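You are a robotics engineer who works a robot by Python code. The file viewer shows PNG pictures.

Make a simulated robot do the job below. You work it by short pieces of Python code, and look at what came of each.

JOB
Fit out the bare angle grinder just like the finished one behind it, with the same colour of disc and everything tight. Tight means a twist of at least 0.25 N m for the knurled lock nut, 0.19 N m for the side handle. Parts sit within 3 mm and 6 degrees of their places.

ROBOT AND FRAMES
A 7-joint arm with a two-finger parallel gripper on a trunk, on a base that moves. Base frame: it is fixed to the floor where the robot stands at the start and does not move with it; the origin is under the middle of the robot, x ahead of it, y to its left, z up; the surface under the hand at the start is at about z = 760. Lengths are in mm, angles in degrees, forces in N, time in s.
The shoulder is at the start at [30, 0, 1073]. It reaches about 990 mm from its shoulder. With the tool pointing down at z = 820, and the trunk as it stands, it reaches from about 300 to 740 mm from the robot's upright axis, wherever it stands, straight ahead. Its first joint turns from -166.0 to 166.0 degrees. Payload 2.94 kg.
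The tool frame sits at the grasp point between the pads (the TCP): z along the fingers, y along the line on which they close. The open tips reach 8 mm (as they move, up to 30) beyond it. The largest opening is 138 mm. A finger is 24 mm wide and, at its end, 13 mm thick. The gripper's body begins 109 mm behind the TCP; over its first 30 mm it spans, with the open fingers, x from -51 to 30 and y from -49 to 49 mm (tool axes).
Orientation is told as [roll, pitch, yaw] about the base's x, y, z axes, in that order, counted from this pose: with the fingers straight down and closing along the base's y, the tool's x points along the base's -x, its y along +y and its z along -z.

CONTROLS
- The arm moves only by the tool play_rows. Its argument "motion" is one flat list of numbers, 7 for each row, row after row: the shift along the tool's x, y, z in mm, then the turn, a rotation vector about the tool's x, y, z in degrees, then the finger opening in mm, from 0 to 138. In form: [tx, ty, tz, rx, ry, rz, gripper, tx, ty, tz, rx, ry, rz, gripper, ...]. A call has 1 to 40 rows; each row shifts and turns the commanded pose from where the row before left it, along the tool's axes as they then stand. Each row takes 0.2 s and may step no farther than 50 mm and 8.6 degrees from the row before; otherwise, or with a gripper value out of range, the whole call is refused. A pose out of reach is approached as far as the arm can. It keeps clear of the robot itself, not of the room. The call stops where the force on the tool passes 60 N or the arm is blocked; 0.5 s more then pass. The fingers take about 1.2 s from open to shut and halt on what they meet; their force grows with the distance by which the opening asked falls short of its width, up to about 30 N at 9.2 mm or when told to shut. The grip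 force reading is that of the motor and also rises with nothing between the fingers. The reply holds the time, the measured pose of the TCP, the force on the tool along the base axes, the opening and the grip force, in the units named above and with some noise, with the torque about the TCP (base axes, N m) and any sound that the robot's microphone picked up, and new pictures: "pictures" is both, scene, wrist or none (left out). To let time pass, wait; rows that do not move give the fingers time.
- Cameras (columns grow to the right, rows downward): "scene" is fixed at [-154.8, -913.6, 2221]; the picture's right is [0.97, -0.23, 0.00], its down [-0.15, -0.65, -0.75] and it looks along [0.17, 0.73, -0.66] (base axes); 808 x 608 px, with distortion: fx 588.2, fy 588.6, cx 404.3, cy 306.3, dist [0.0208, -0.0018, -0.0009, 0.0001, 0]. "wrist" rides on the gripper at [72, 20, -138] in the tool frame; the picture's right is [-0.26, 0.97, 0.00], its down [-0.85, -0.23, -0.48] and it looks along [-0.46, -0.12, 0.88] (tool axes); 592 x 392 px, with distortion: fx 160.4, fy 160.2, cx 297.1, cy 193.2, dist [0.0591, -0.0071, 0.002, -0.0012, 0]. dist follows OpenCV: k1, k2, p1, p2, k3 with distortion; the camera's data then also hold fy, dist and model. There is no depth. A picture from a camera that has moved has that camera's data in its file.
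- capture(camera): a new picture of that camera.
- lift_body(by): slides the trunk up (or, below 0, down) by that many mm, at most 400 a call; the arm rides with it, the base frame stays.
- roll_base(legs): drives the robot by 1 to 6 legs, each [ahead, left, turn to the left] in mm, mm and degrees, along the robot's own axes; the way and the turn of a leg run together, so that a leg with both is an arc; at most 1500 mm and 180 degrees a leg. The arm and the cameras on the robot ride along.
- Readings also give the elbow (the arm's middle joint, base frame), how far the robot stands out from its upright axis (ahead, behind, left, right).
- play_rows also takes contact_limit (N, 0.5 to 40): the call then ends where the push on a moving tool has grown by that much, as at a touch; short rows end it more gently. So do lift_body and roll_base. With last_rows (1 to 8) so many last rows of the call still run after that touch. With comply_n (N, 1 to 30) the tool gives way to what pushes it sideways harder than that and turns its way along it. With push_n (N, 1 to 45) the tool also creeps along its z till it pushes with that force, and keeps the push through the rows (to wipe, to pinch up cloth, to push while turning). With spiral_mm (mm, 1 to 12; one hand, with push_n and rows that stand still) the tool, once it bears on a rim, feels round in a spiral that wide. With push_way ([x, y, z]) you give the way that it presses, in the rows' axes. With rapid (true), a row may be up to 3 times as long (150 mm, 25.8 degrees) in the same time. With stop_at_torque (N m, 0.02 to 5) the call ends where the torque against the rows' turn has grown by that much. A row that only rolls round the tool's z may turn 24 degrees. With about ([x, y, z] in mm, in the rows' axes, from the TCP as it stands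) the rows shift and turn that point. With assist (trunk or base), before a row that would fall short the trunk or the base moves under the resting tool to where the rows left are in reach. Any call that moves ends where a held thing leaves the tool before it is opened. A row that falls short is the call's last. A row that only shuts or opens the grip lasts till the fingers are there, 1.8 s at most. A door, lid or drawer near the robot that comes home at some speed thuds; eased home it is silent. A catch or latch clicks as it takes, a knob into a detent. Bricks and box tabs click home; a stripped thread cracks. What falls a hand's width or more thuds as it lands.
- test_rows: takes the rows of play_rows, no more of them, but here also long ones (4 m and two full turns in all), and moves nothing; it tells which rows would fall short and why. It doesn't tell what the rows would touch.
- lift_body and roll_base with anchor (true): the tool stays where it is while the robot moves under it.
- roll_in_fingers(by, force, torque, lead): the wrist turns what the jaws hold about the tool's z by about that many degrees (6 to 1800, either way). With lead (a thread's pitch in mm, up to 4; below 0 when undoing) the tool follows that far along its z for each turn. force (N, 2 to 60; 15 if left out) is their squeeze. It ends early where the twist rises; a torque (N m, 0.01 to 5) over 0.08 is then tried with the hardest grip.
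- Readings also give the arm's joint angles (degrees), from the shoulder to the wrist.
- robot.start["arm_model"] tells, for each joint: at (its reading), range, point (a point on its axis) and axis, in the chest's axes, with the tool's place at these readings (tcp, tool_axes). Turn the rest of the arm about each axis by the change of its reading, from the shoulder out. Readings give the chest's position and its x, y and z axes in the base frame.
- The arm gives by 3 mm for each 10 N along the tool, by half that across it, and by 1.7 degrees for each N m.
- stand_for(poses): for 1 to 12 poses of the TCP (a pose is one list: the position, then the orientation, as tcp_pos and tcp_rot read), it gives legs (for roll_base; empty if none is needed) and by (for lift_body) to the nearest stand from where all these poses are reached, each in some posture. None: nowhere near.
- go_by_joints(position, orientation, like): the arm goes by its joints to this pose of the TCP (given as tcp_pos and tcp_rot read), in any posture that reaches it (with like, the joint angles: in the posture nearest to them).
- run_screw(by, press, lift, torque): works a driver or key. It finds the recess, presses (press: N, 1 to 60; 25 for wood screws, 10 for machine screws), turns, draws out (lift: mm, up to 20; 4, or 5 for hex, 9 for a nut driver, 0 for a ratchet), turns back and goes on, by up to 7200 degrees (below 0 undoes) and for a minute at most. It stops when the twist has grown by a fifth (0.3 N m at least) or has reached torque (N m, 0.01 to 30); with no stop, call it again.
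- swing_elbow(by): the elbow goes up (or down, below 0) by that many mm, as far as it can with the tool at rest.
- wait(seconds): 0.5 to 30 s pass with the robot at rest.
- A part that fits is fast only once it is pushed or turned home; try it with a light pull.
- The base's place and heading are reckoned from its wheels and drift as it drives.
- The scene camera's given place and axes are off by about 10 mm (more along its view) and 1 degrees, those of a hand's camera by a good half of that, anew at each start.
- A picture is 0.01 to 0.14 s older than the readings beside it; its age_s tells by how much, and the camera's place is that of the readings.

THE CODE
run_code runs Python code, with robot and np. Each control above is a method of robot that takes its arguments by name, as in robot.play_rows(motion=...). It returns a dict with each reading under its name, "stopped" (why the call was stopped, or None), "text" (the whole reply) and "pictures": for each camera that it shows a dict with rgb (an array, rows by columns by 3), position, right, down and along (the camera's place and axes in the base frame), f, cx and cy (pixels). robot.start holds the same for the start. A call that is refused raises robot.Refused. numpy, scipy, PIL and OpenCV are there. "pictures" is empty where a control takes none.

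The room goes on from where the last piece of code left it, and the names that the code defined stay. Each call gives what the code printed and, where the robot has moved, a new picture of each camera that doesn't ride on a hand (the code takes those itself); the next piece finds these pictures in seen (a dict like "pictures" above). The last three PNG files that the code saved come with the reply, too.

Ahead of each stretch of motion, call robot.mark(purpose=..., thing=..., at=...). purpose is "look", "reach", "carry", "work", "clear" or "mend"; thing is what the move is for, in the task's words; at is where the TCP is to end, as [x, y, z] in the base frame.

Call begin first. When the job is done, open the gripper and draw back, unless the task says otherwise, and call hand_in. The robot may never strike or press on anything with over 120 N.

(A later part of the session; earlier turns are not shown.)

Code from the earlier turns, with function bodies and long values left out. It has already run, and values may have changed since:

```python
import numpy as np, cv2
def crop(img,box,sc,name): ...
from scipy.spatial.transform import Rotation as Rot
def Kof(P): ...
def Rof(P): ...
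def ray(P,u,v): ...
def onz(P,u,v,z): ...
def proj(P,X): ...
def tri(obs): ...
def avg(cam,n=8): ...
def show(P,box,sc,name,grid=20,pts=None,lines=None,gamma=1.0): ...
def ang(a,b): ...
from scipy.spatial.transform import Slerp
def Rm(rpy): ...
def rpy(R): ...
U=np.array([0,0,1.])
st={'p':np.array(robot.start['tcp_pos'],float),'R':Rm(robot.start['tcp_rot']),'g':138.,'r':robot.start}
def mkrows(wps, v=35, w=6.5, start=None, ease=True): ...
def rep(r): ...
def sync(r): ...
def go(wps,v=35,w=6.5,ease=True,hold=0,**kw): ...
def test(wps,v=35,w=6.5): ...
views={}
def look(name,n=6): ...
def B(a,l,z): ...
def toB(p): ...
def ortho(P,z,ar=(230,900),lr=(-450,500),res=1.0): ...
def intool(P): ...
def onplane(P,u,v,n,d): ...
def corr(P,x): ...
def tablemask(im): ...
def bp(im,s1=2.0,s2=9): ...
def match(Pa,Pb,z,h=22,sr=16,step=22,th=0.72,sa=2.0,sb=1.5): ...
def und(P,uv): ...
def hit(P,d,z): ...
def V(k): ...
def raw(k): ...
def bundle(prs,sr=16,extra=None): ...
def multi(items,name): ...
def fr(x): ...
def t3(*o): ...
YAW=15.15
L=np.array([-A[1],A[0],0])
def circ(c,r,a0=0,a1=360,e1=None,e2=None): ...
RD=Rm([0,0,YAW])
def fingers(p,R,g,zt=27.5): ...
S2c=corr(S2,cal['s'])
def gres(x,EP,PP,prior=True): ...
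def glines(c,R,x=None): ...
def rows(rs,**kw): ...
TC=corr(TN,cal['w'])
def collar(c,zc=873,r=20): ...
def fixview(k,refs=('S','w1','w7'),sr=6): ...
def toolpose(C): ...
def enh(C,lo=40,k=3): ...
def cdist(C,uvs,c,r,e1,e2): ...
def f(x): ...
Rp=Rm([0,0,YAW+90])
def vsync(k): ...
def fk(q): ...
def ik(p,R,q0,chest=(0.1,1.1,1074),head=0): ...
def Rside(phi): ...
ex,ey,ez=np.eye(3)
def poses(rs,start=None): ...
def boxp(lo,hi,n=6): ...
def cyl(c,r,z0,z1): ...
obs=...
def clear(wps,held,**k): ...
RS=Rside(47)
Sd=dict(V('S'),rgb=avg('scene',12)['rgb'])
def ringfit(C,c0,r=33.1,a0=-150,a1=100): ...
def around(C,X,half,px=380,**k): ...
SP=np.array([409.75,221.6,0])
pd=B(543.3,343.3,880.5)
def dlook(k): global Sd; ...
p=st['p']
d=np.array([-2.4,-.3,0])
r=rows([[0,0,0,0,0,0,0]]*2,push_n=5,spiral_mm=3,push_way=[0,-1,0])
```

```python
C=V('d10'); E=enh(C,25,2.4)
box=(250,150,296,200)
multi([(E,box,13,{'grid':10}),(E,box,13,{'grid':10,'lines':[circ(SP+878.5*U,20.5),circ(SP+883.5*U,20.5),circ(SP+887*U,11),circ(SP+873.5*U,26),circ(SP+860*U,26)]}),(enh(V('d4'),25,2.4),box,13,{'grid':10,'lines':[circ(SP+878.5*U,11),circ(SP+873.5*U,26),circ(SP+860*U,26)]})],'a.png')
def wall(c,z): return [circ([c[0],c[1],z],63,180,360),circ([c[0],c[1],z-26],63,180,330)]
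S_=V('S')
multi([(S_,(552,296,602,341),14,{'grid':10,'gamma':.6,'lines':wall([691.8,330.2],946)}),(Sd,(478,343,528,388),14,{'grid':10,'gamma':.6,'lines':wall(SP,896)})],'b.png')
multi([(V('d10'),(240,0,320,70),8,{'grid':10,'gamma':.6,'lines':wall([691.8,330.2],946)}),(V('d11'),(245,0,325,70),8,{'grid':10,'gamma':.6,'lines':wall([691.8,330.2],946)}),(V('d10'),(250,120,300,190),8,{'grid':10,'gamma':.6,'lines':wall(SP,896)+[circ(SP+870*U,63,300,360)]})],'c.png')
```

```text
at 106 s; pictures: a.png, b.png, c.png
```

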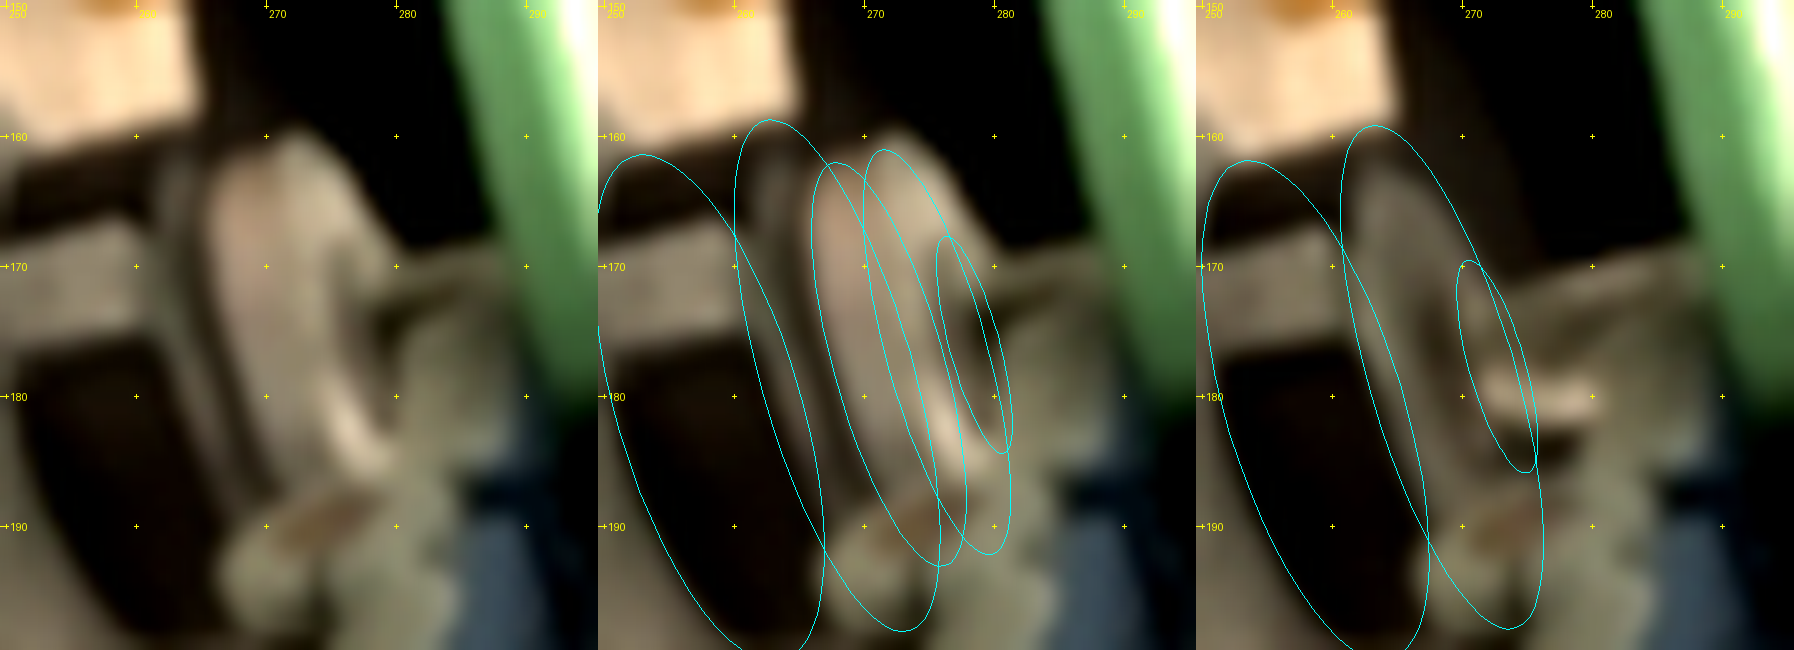

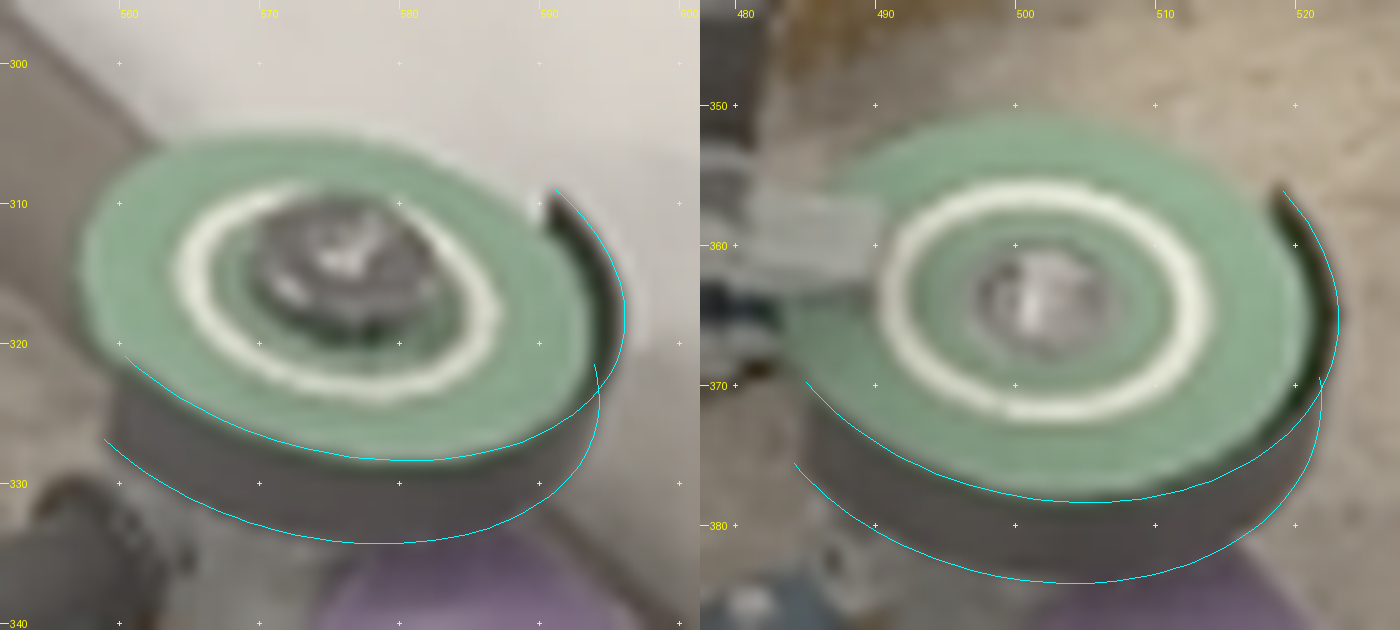

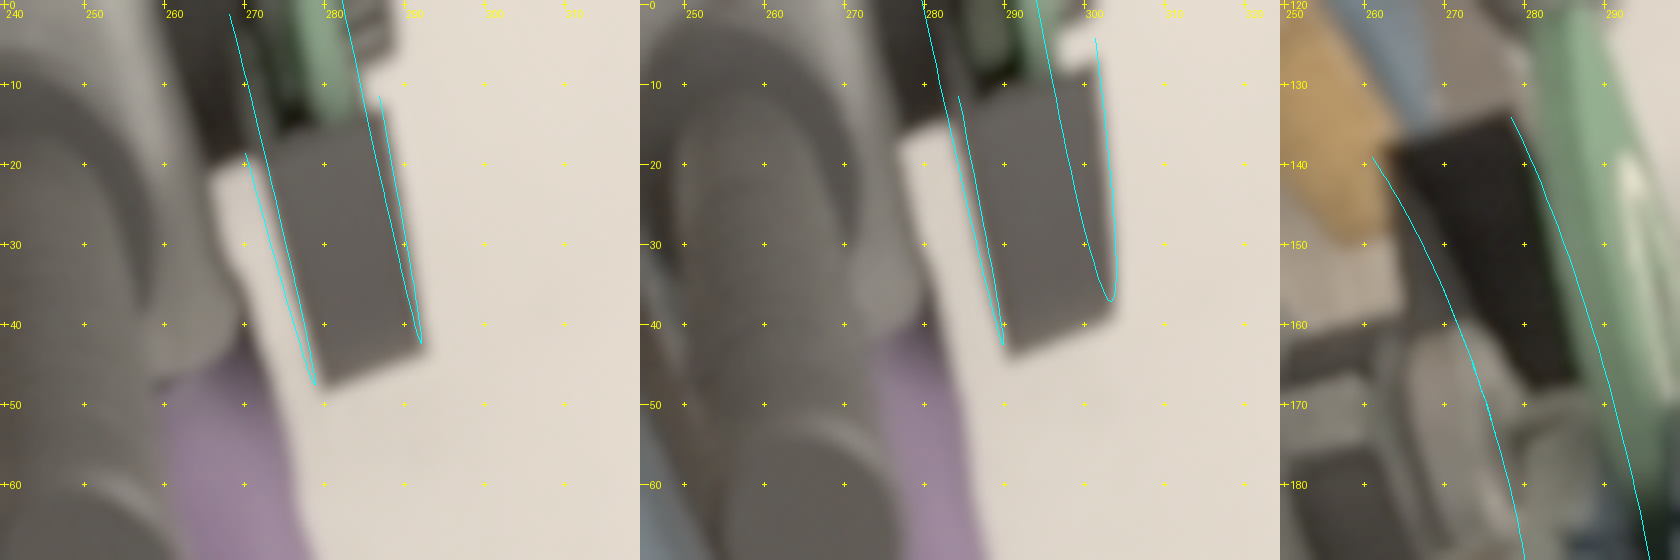

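```python
dh=np.array([-1.2,0,63]); c=st['p']+st['R']@dh
Rl=Rm([90,0,-117.5]); ct=np.array([c[0]+.6,c[1]+.3,886.6])
r=go([(ct-Rl@dh,Rl,0)],v=1,w=0.6,ease=False,contact_limit=3.5)
dlook('d13')
```

```text
t 108.4 stop: stopped in row 7: the force on the tool changed by as much as was asked; the commanded pose now lies on the row's line, as far along as the tool got | pos [353.5, 248.9, 887.3] rot [91.4, 0.0, -117.4] F [-0.2, -1.7, 1.7] T [-0.03, -0.05, -0.07] grip 5.9 29.8 q [-71.9, 59.4, 5.9, 117.1, -78.0, 97.1, -92.5]
   > joints allow a turn about the tool's z of: [270.0, -80.0]
   > stopped in row 7: the force on the tool changed by as much as was asked; the commanded pose now lies on the row's line, as far along as the tool got
d13 76 [-1.54 -3.32 -1.51 -0.29 -0.03  0.03] 0.2690524997448165
disc centre [409.47 221.55 888.51] [  91.27   -0.   -117.63] by reading [408.86 218.85 888.84] target [409.75 221.6    0.  ]
scene [409.03 221.55  32.69]
at 108 s; pictures: scene, b.png
```

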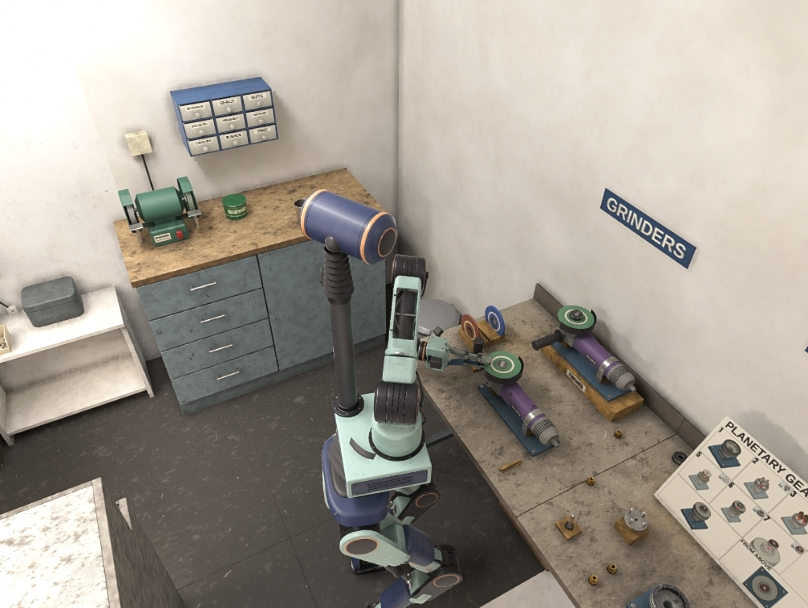

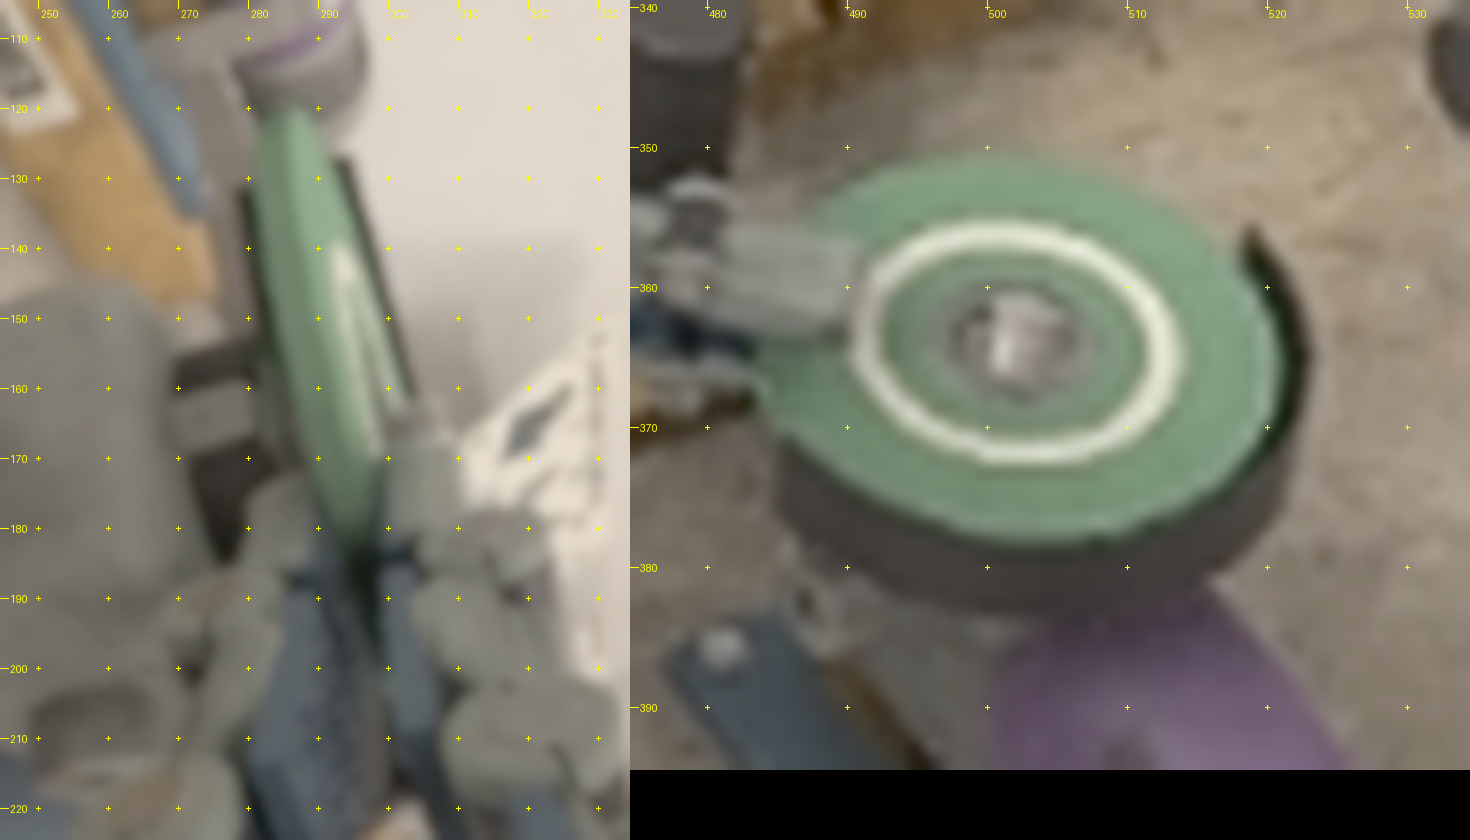

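```python
def shift(a,b,box,sr=5,up=8):
    f=lambda P,bx:cv2.resize(P['rgb'][bx[1]:bx[3],bx[0]:bx[2]].astype('f4').mean(2),None,fx=up,fy=up,interpolation=cv2.INTER_CUBIC)
    m=cv2.matchTemplate(f(views[b],(box[0]-sr,box[1]-sr,box[2]+sr,box[3]+sr)),f(views[a],box),cv2.TM_CCOEFF_NORMED); y,x=np.unravel_index(m.argmax(),m.shape); return x/up-sr,y/up-sr,round(float(m.max()),2)
print('ring',shift('d11','d13',(255,140,276,172)),'disc',shift('d11','d13',(285,135,296,160),3))
p=st['p'];Rk=st['R']; d=-Rl[:,2]; p0=np.array(st['r']['tcp_pos'])
r=go([(p+3*d+0.4*U,Rk,0)],v=0.6,ease=False,contact_limit=4)
print(Rl.T@(np.array(r['tcp_pos'])-p0))
dlook('d14'); print('ring',shift('d11','d14',(255,140,276,172)),'disc',shift('d11','d14',(285,135,296,160),3))
```

```text
ring (np.float64(0.375), np.float64(0.0), 0.95) disc (np.float64(0.125), np.float64(0.75), 0.99)
t 109.7 stop: stopped in row 4: the force on the tool changed by as much as was asked; the commanded pose now lies on the row's line, as far along as the tool got | pos [353.6, 249.0, 887.8] rot [90.7, -0.2, -117.6] F [0.7, -0.1, 0.6] T [0.02, 0.03, -0.01] grip 5.9 29.9 q [-71.7, 58.8, 6.2, 117.3, -77.9, 96.7, -92.9]
   > joints allow a turn about the tool's z of: [270.0, -80.0]
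   > stopped in row 4: the force on the tool changed by as much as was asked; the commanded pose now lies on the row's line, as far along as the tool got
[0.13 0.5  0.04]
d14 78 [-0.96 -2.8   0.06 -0.18  0.16  0.01] 0.34239153438498704
disc centre [409.4  220.92 887.65] [  90.75   -0.14 -117.81] by reading [408.87 218.75 888.57] target [409.75 221.6    0.  ]
scene [409.32 222.22  32.7 ]
ring (np.float64(0.875), np.float64(-0.375), 0.98) disc (np.float64(0.25), np.float64(0.625), 0.99)
at 110 s; pictures: scene, b.png
```

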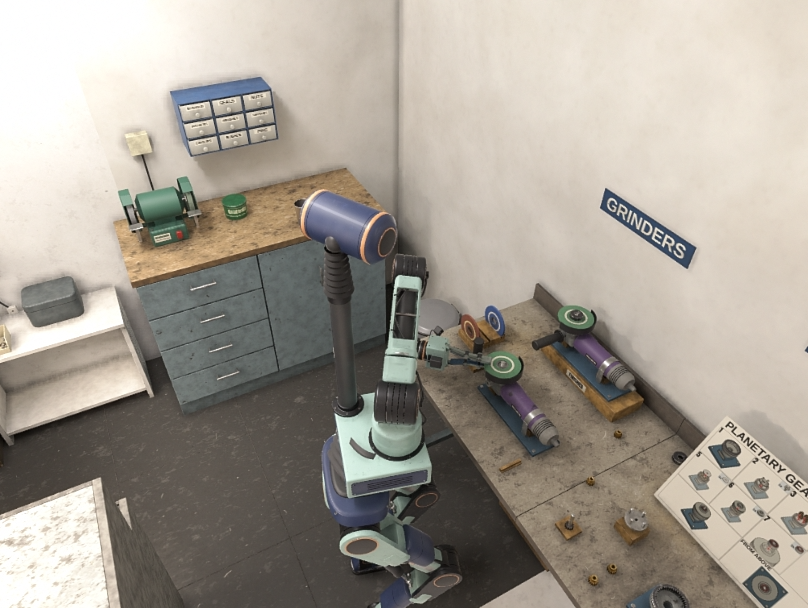

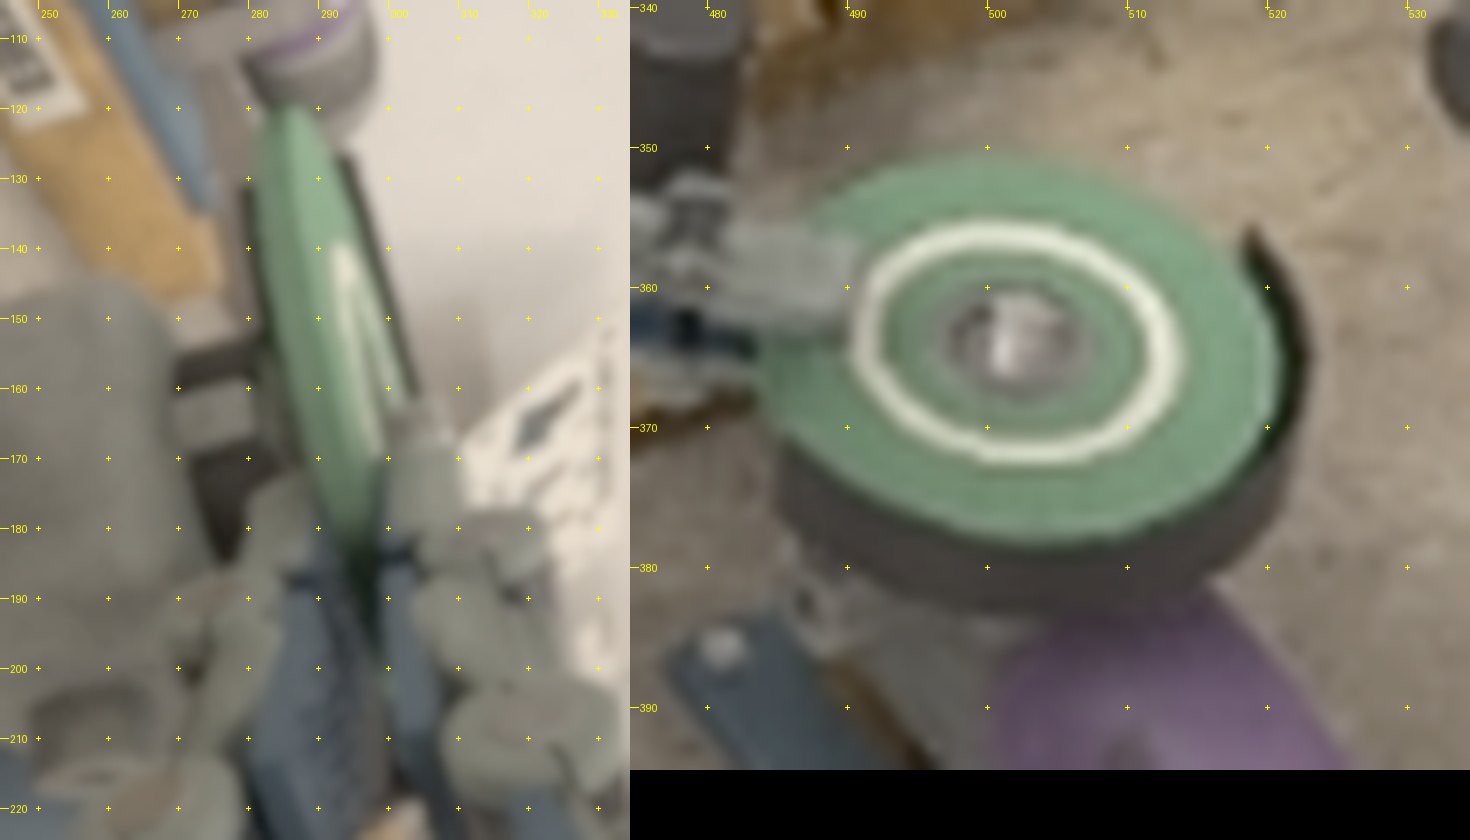

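```python
Cs={k:V(k) for k in views}; Cs['S']=V('S'); S_=Cs['S']
N,e=t3(('S',679.8,457.2),('w7',219.7,289),('w10',198.2,296.8),('w0',232.7,294.5)); print('nut',N,toB(N),e)
print(robot.stand_for(poses=[[N[0],N[1],790,0,0,YAW],[N[0],N[1],850,0,0,YAW],[409.7,221.6,930,0,0,YAW],[375,346.6,890,0,0,YAW]])['text'])
print('edge',toB(onz(S_,515.5,516,760)),'light floor',toB(onz(S_,547,570,0)),toB(onz(S_,480,607,0)),'foot bar',toB(onz(S_,440,438,20)))
print('backsplash',toB(onz(S_,676,433.5,760)))
show(S_,(330,440,600,608),5,'a.png',20,gamma=.55)
multi([(Cs['w7'],(120,240,250,360),6,{'grid':10}),(Cs['w0'],(110,260,250,380),6,{'grid':10})],'b.png')
multi([(Cs['w2'],(200,0,440,140),4,{'grid':20,'gamma':.6}),(Cs['w1'],(140,0,320,140),4,{'grid':20,'gamma':.6})],'c.png')
```

```text
nut [ 841.02 -126.75  768.71] [ 778.67 -342.14  768.71] [0.9, 1.7, 0.8, 1.5]
legs: [[150.0, -75.0, 0.0], [0.0, 0.0, 15.0]]
by: 0.0
edge [ 252.61 -272.37  760.  ] light floor [ 569.12 -206.89    0.  ] [ 270.58 -203.18    0.  ] foot bar [502.75 483.87  20.  ]
backsplash [ 841.54 -272.72  760.  ]
at 110 s; pictures: scene, a.png, b.png, c.png
```

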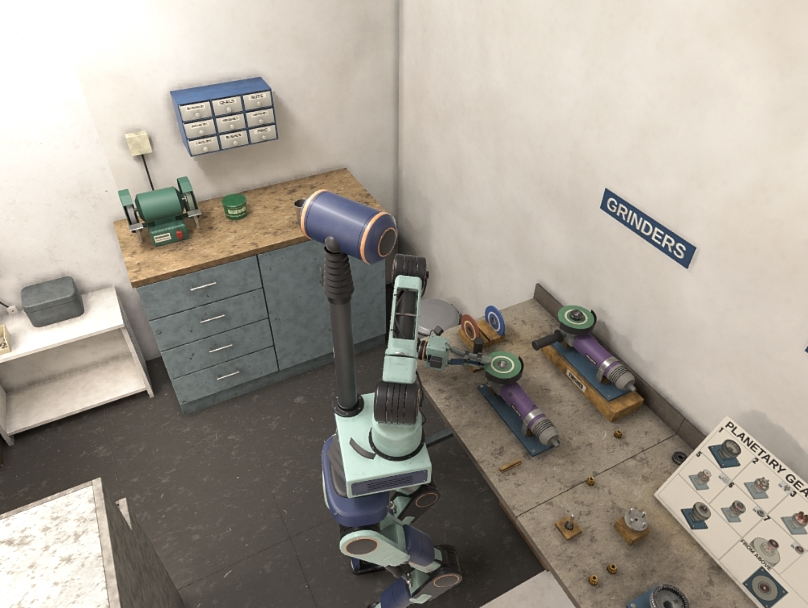

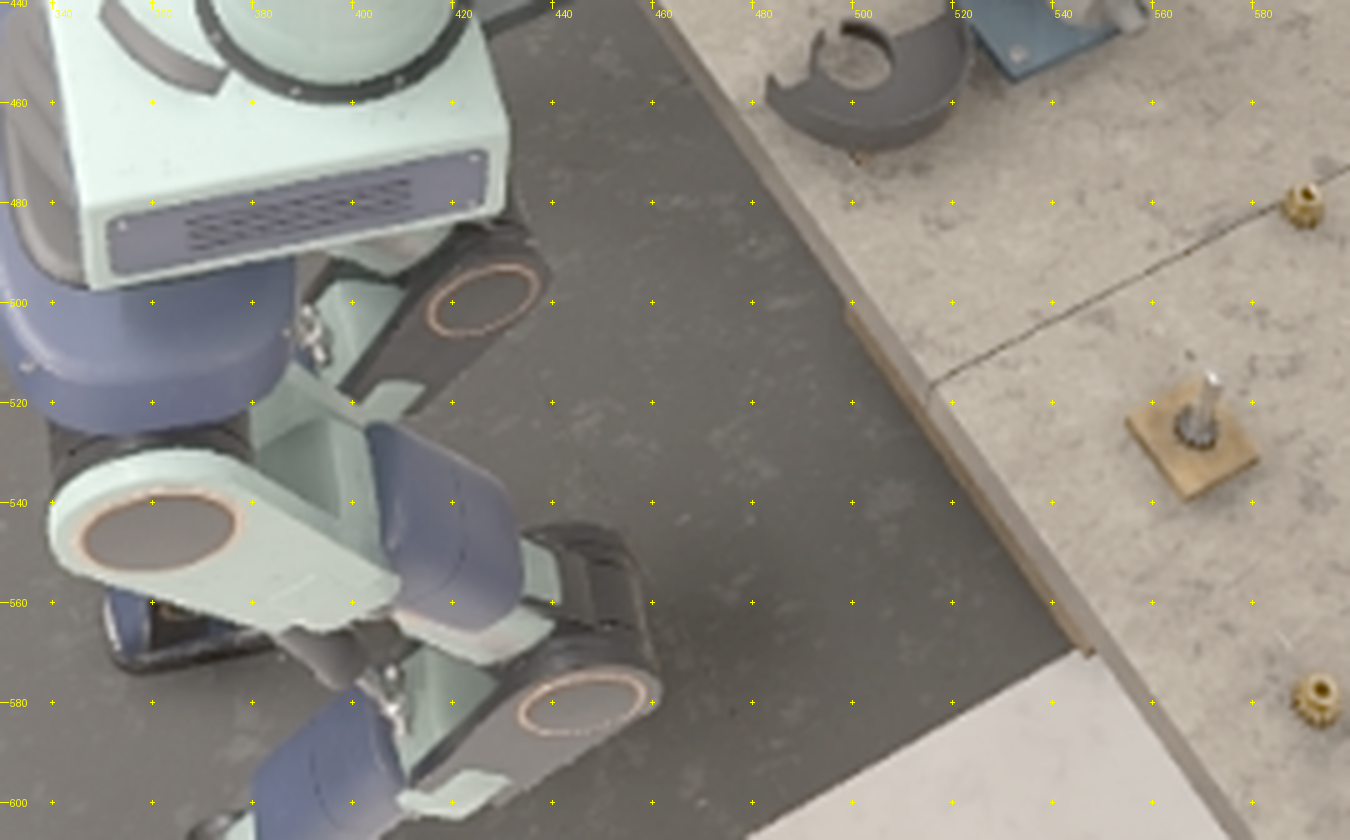

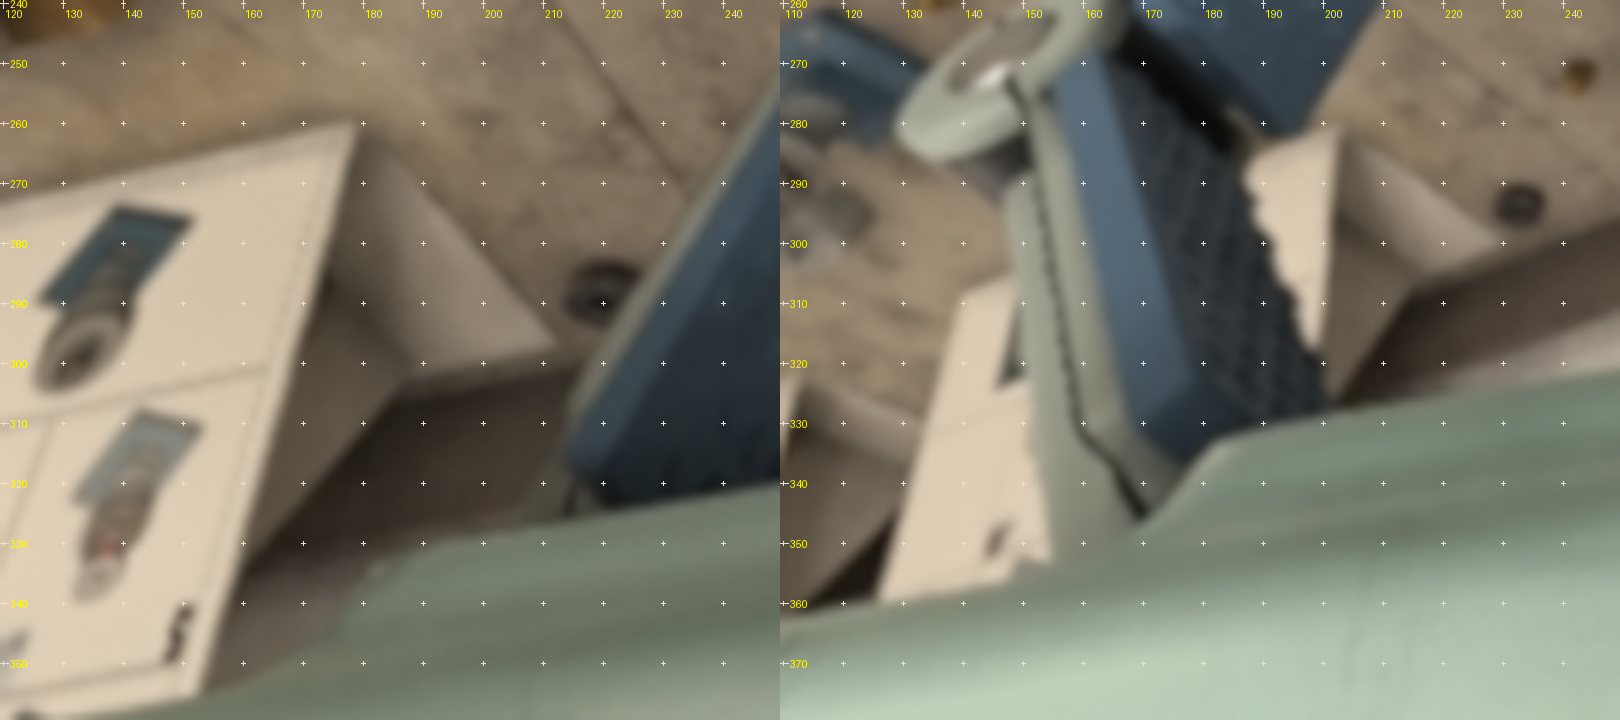

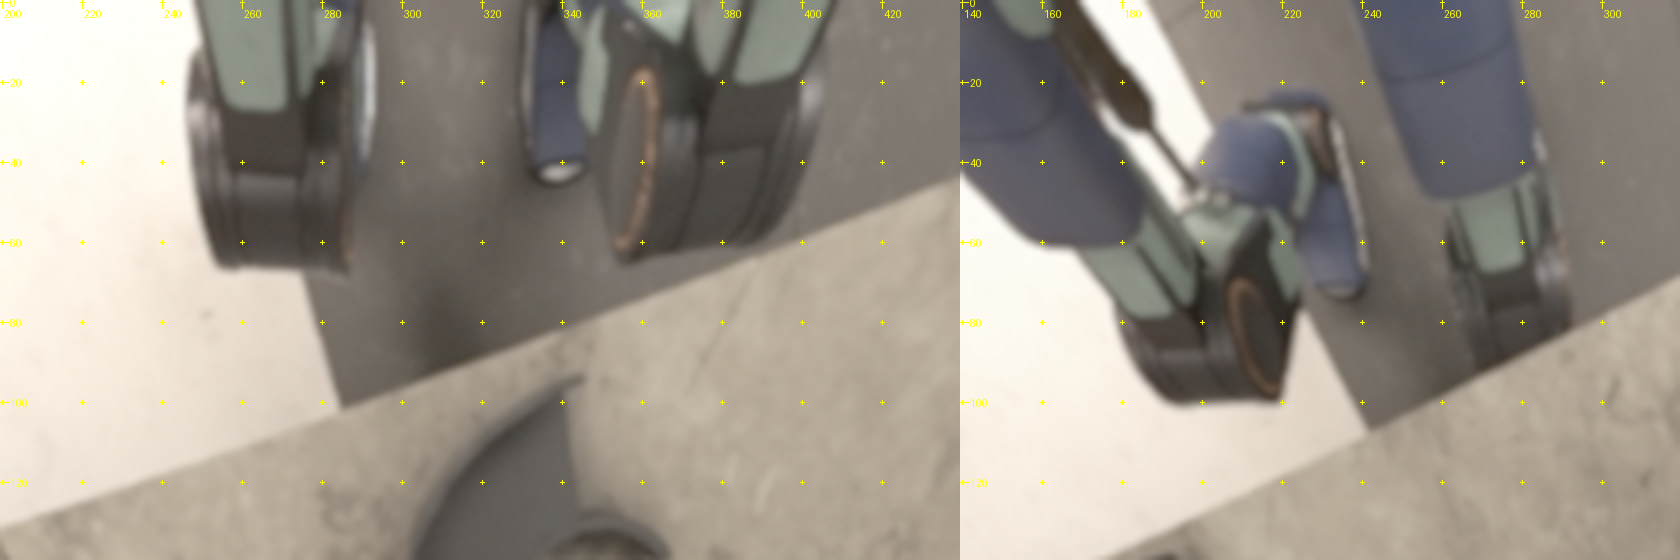

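```python
a,e=t3(('S',654,494.5),('w7',178,260),('w0',202.5,280.5)); print('poster bottom',toB(a),e)
b,e=t3(('S',726.3,416),('w7',153,355.5)); print('poster top',toB(b),e)
print('base plate corner',toB(t3(('w7',212.5,297),('w0',229.5,300.5))[0]),toB(onz(Cs['w7'],212.5,297,762)),toB(onz(Cs['w7'],181,261,762)))
print('knee',t3(('w2',286,67),('w1',219,100)))
print('backsplash top',toB(t3(('S',538,284),('w7',518,282.5),('w1',499,283))[0]))
multi([(Cs['w10'],(70,250,250,392),6,{'grid':10}),(S_,(640,400,760,520),7,{'grid':10})],'a.png')
show(Cs['f5'],(0,0,592,392),2,'b.png',50)
show(S2c,(470,360,570,475),8,'c.png',10,lines=fingers(views['w2']['tcp'],views['w2']['R'],37.6)+[circ(views['w2']['tcp']+z*U,40) for z in (175,205)])
```

```text
poster bottom [ 627.51 -394.55  763.44] [0.1, 1.7, 1.6]
poster top [ 771.73 -396.93  957.79] [48.8, 48.8]
base plate corner [ 806.69 -383.73  770.68] [ 817.41 -393.68  762.  ] [ 633.57 -392.03  762.  ]
knee (array([197.74, -95.8 , 411.06]), [1.1, 1.1])
backsplash top [848.66 435.66 826.54]
at 110 s; pictures: a.png, b.png, c.png
```

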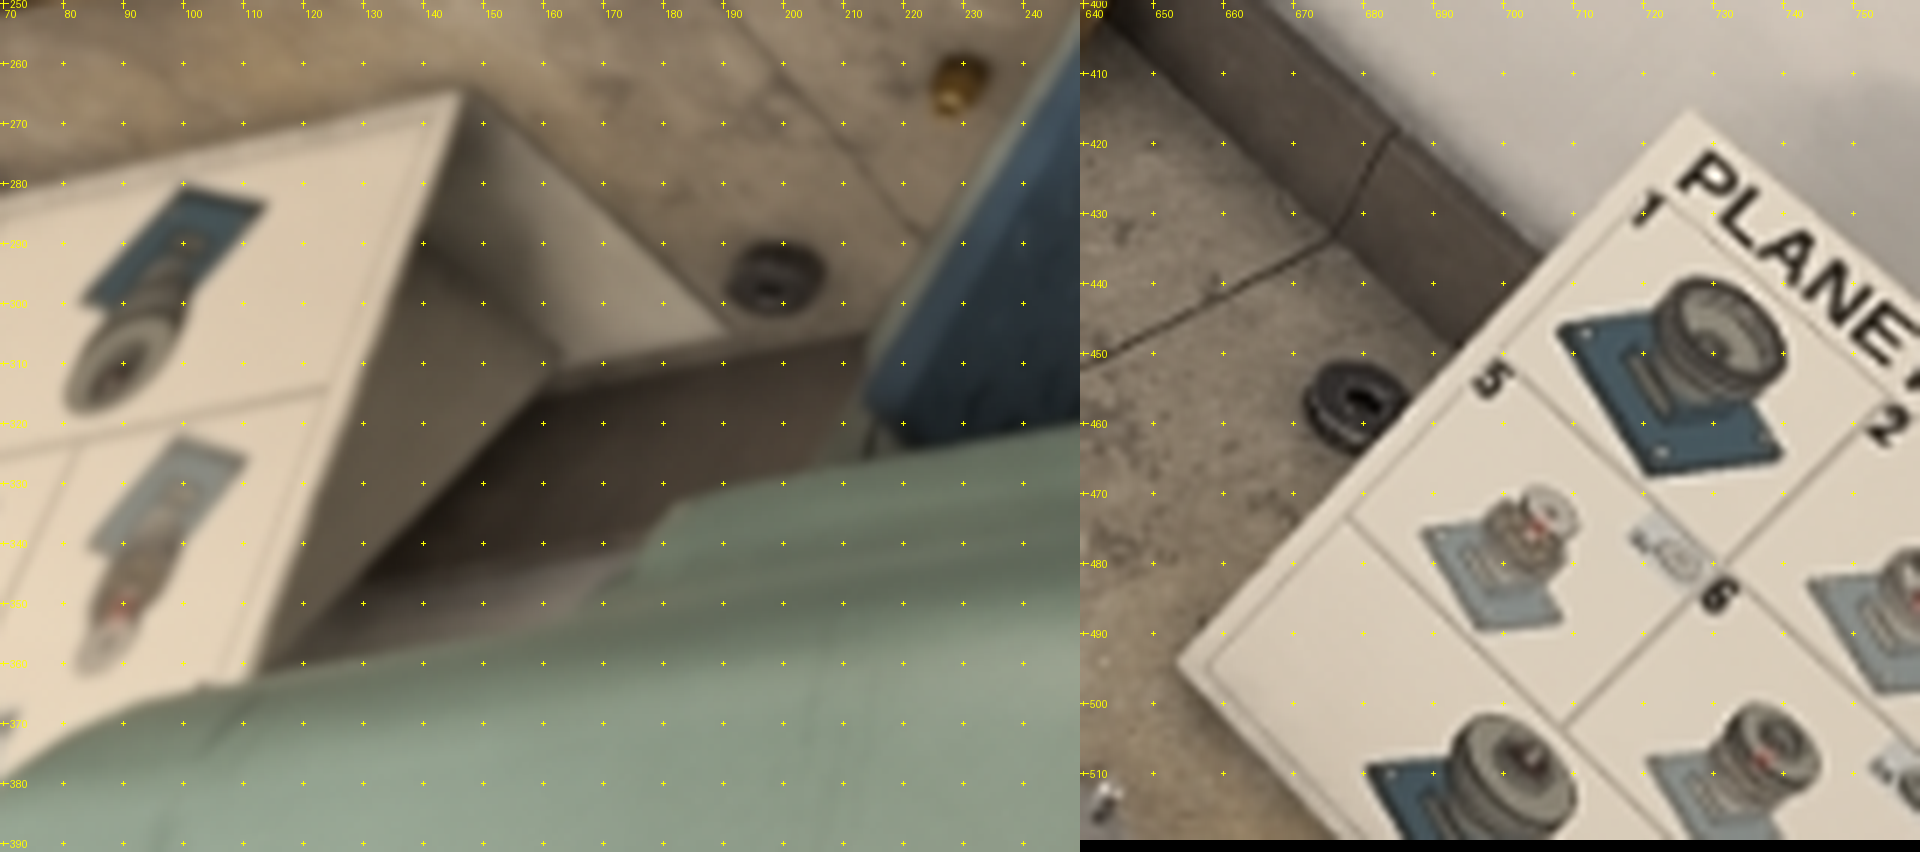

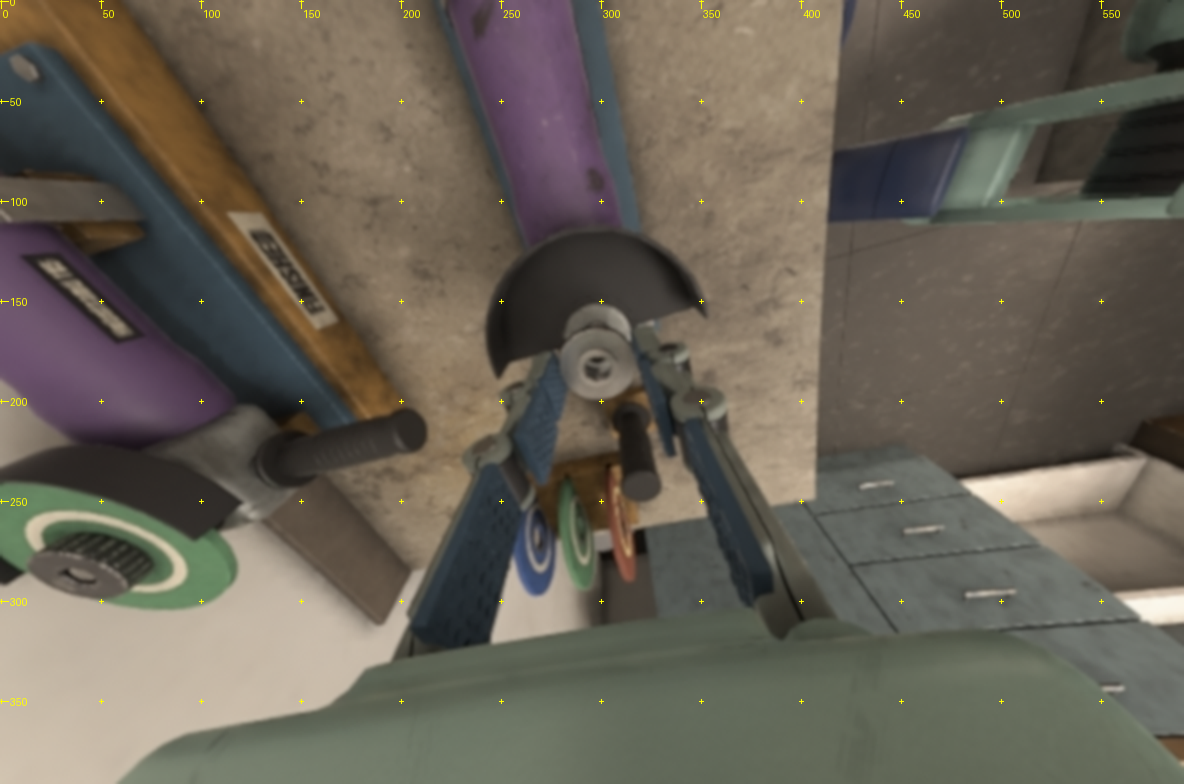

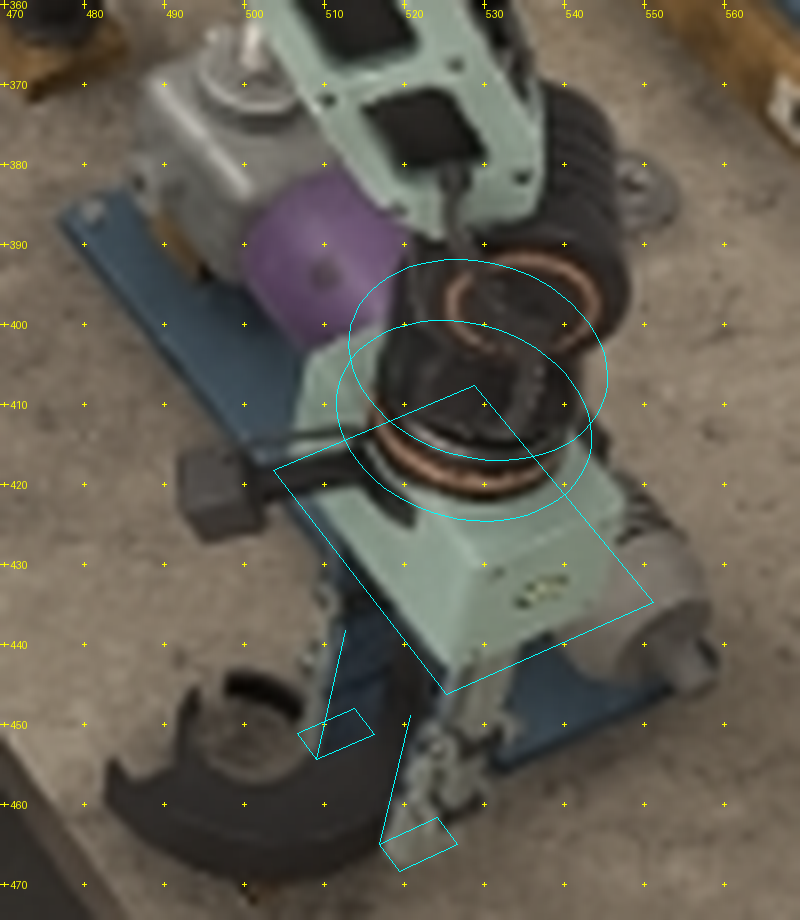

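```python
print('poster top',toB(onplane(S_,726.3,416,L,-394)))
p=st['p'];Rk=st['R']; d=Rl[:,2]
robot.mark(purpose='clear',thing='green disc',at=(p-48*d).tolist())
r=rows([[0,0,0,0,0,0,15],[0,0.1,-8,0,0,0,15],[0,0.2,-18,0,0,0,15],[0,0.3,-20,0,0,0,15]])
P=look('d15',8); fixview('d15',refs=('S','w1','w7','w8','w10','d4'),sr=9)
sl=Slerp([0,1],Rot.from_matrix([st['R'],RD])); p=st['p']
wps=[(p+70*U,sl(0.12).as_matrix(),25),(np.array([370,200,1000.]),sl(0.6).as_matrix(),55),(np.array([470,90,1000.]),RD,72)]
tips=boxp([-12,-45,0],[12,45,30],4); obs['disc']=cyl(SP,57.5,884,891)
clear(wps,tips,v=34,w=8); test(wps,v=34,w=8)
Sd=dict(V('S'),rgb=avg('scene',12)['rgb']); print(ringfit(Sd,[SP[0],SP[1],890.3],a0=0,a1=360))
multi([(V('d15'),(245,105,335,225),7,{'grid':10,'gamma':.6}),(Sd,(475,340,535,395),14,{'grid':10,'gamma':.7})],'b.png')
```

```text
poster top [ 774.71 -394.   1021.43]
t 111.1 stop: None | pos [312.3, 271.1, 887.1] rot [90.2, -0.2, -117.6] F [0.0, 0.2, 0.5] T [0.02, -0.02, -0.02] grip 15.0 0.0 q [-75.3, 59.4, 9.4, 114.7, -73.1, 99.7, -93.8]
   > joints allow a turn about the tool's z of: [270.0, -80.0]
d15 66 [ 0.44 -2.72 -2.08 -0.07 -0.1   0.13] 0.2423183304459826
discs [144, 146]; handle [66, 67]; guard [62, 44]; ref [186, 165]; disc [47, 22]; 
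21 rows
would fall short: row 7, 8, 9, 10, 11, 12, 13, 14, 15, 16, 17, 18, 19, 20, 21 (row 7: joint 4 at its end (1 is at the shoulder); short by 5.0 mm and 3.0 degrees; another posture of the arm reaches the last pose; with assist the robot looks for a place from which the rows are in reach)
[409.49 222.44  32.81]
at 111 s; pictures: scene, b.png
```

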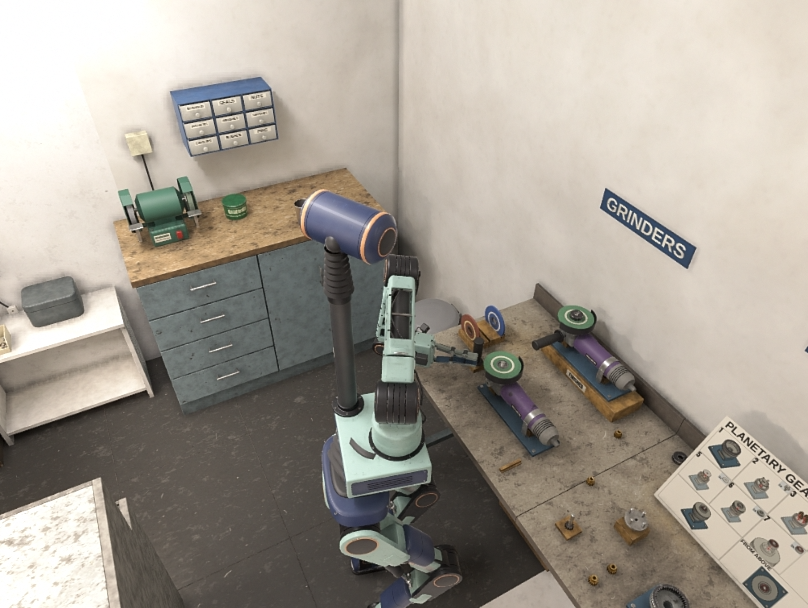

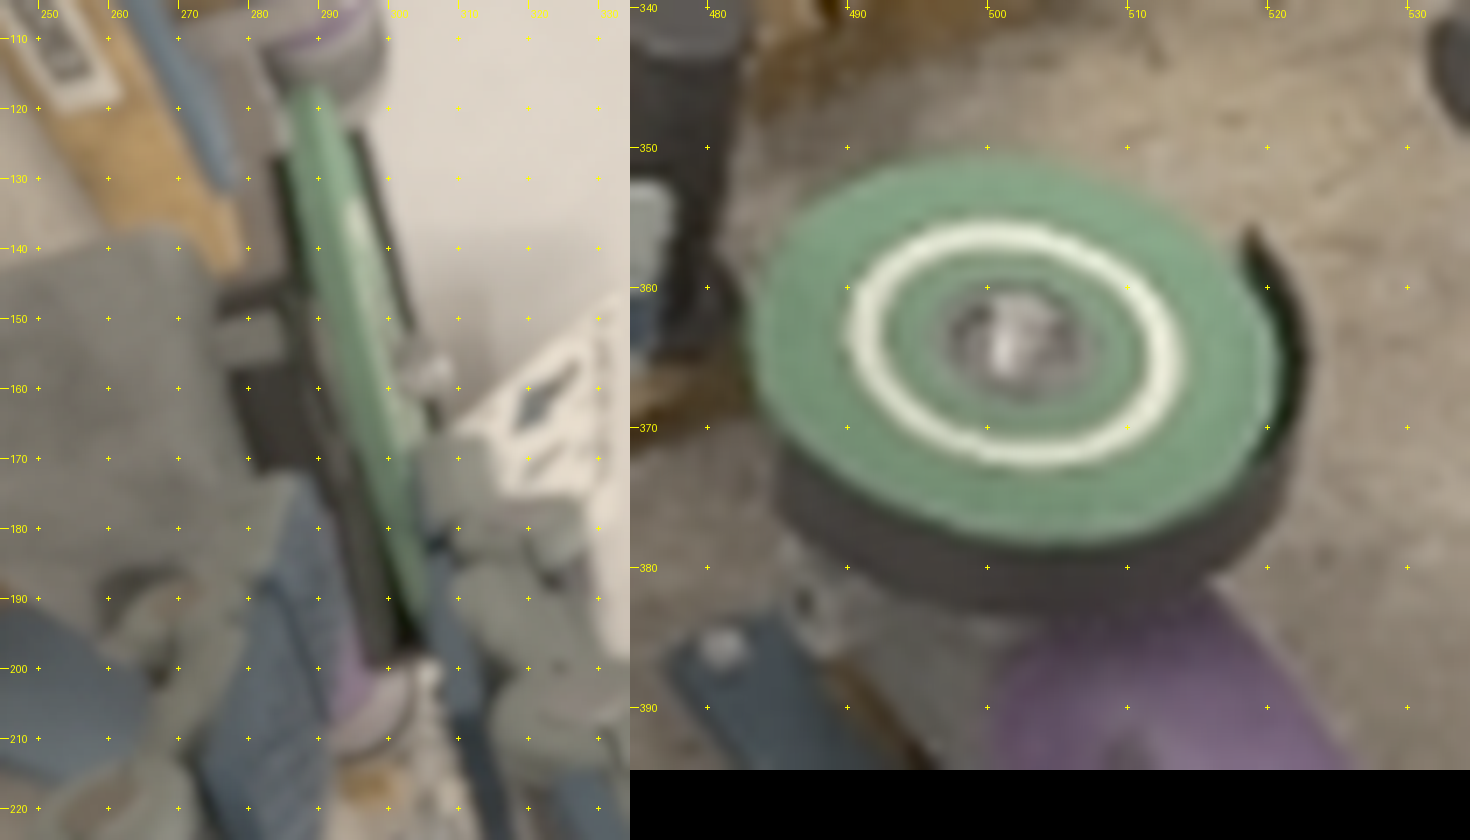

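```python
q0=np.array(st['r']['joint angles']); p=st['p']
qa=ik(p+65*U,st['R'],q0)[0]; qb=ik([520,130,1000],RD,np.array([-15,25,0,90,0,60,0.]))[0]; print(qa,qb)
ch=np.array([0.1,1.1,1074])
wps=[(p+55*U,st['R'],20)]+[(fk(qa+(qb-qa)*t)[0]+ch,Rot.from_matrix(fk(qa+(qb-qa)*t)[1]).as_matrix(),20+52*t) for t in (.2,.4,.6,.8)]+[(np.array([520,130,1000.]),RD,72)]
for w_ in wps: print(w_[0],rpy(w_[1]))
clear(wps,tips,v=36,w=8); test(wps,v=36,w=8)
```

```text
[-74.79  49.19  10.42 119.56 -72.45 101.35 -98.87] [-14.77  23.58  -0.03  91.64   0.01  64.78  -0.41]
[312.3 271.1 942.1] [  90.2   -0.2 -117.6]
[340.69 199.73 939.9 ] [  75.85   25.95 -149.47]
[353.28 159.93 925.25] [ 47.74  43.63 162.13]
[378.63 150.57 921.41] [ 11.77  40.6  101.86]
[435.09 150.52 942.65] [-4.05 21.11 54.74]
[ 520.  130. 1000.] [ 0.    0.   15.15]
discs [135, 146]; handle [65, 67]; guard [1, 2]; ref [130, 126]; disc [4, 1]; 
31 rows
every row is in reach
at 111 s; pictures: scene
```

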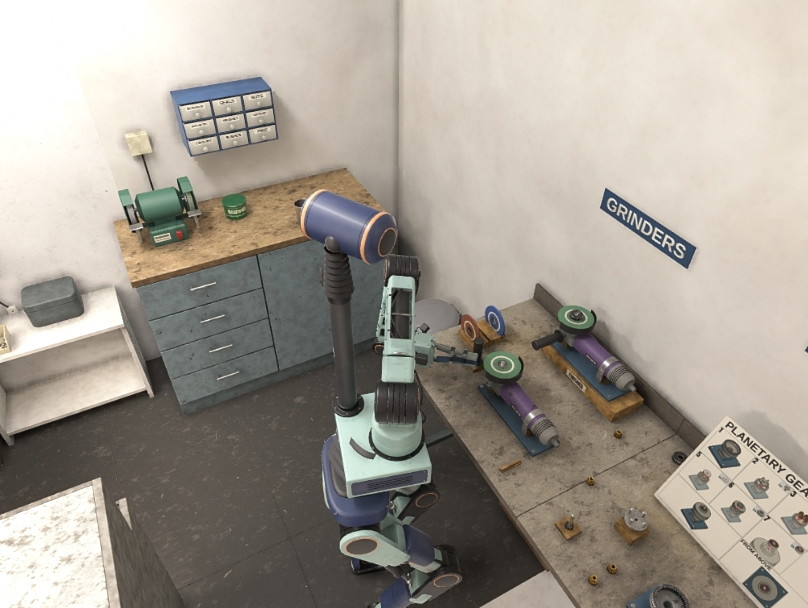

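```python
pos=[p+55*U,[345,240,985],[385,205,1000],[425,170,1000],[470,135,1000],[530,95,1000]]
wps=[(np.array(a,float),w_[1],w_[2]) for a,w_ in zip(pos,wps)]
clear(wps,tips,v=36,w=8)
t=robot.test_rows(motion=[float(x) for x in mkrows(wps,36,8).ravel()])['text']; print(t)
if 'every row' in t:
    robot.mark(purpose='reach',thing='knurled lock nut',at=[N[0],N[1],792])
    r=go(wps,v=36,w=8)
    P=look('n0',6)
    r=robot.roll_base(legs=[[143,-180,0]],contact_limit=10); sync(r); rep(r); print(r['robot x, y, heading'],r['chest position'])
    P=look('n1',8); show(V('n1'),(0,0,592,392),2,'a.png',50,pts=[N])
```

```text
discs [144, 146]; handle [65, 67]; guard [62, 44]; ref [160, 153]; disc [47, 22]; 
every row is in reach
t 117.7 stop: None | pos [531.3, 94.9, 1000.5] rot [0.1, 0.0, 15.4] F [0.6, 0.7, 0.4] T [-0.02, 0.04, -0.01] grip 70.4 0.0 q [-25.1, 25.1, -19.4, 90.5, 9.0, 65.9, -11.8]
   > joints allow a turn about the tool's z of: [220.0, -210.0]
t 122.7 stop: None | pos [676.1, -84.9, 1000.6] rot [0.2, 0.0, 15.6] F [0.6, -0.2, -0.6] T [-0.01, -0.02, 0.01] grip 70.4 0.0 q [-25.1, 25.1, -19.4, 90.6, 8.9, 65.9, -11.9]
[143.9, -174.8, -0.2] [145.2, -181.0, 1071.5]
at 123 s; pictures: scene, a.png
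```

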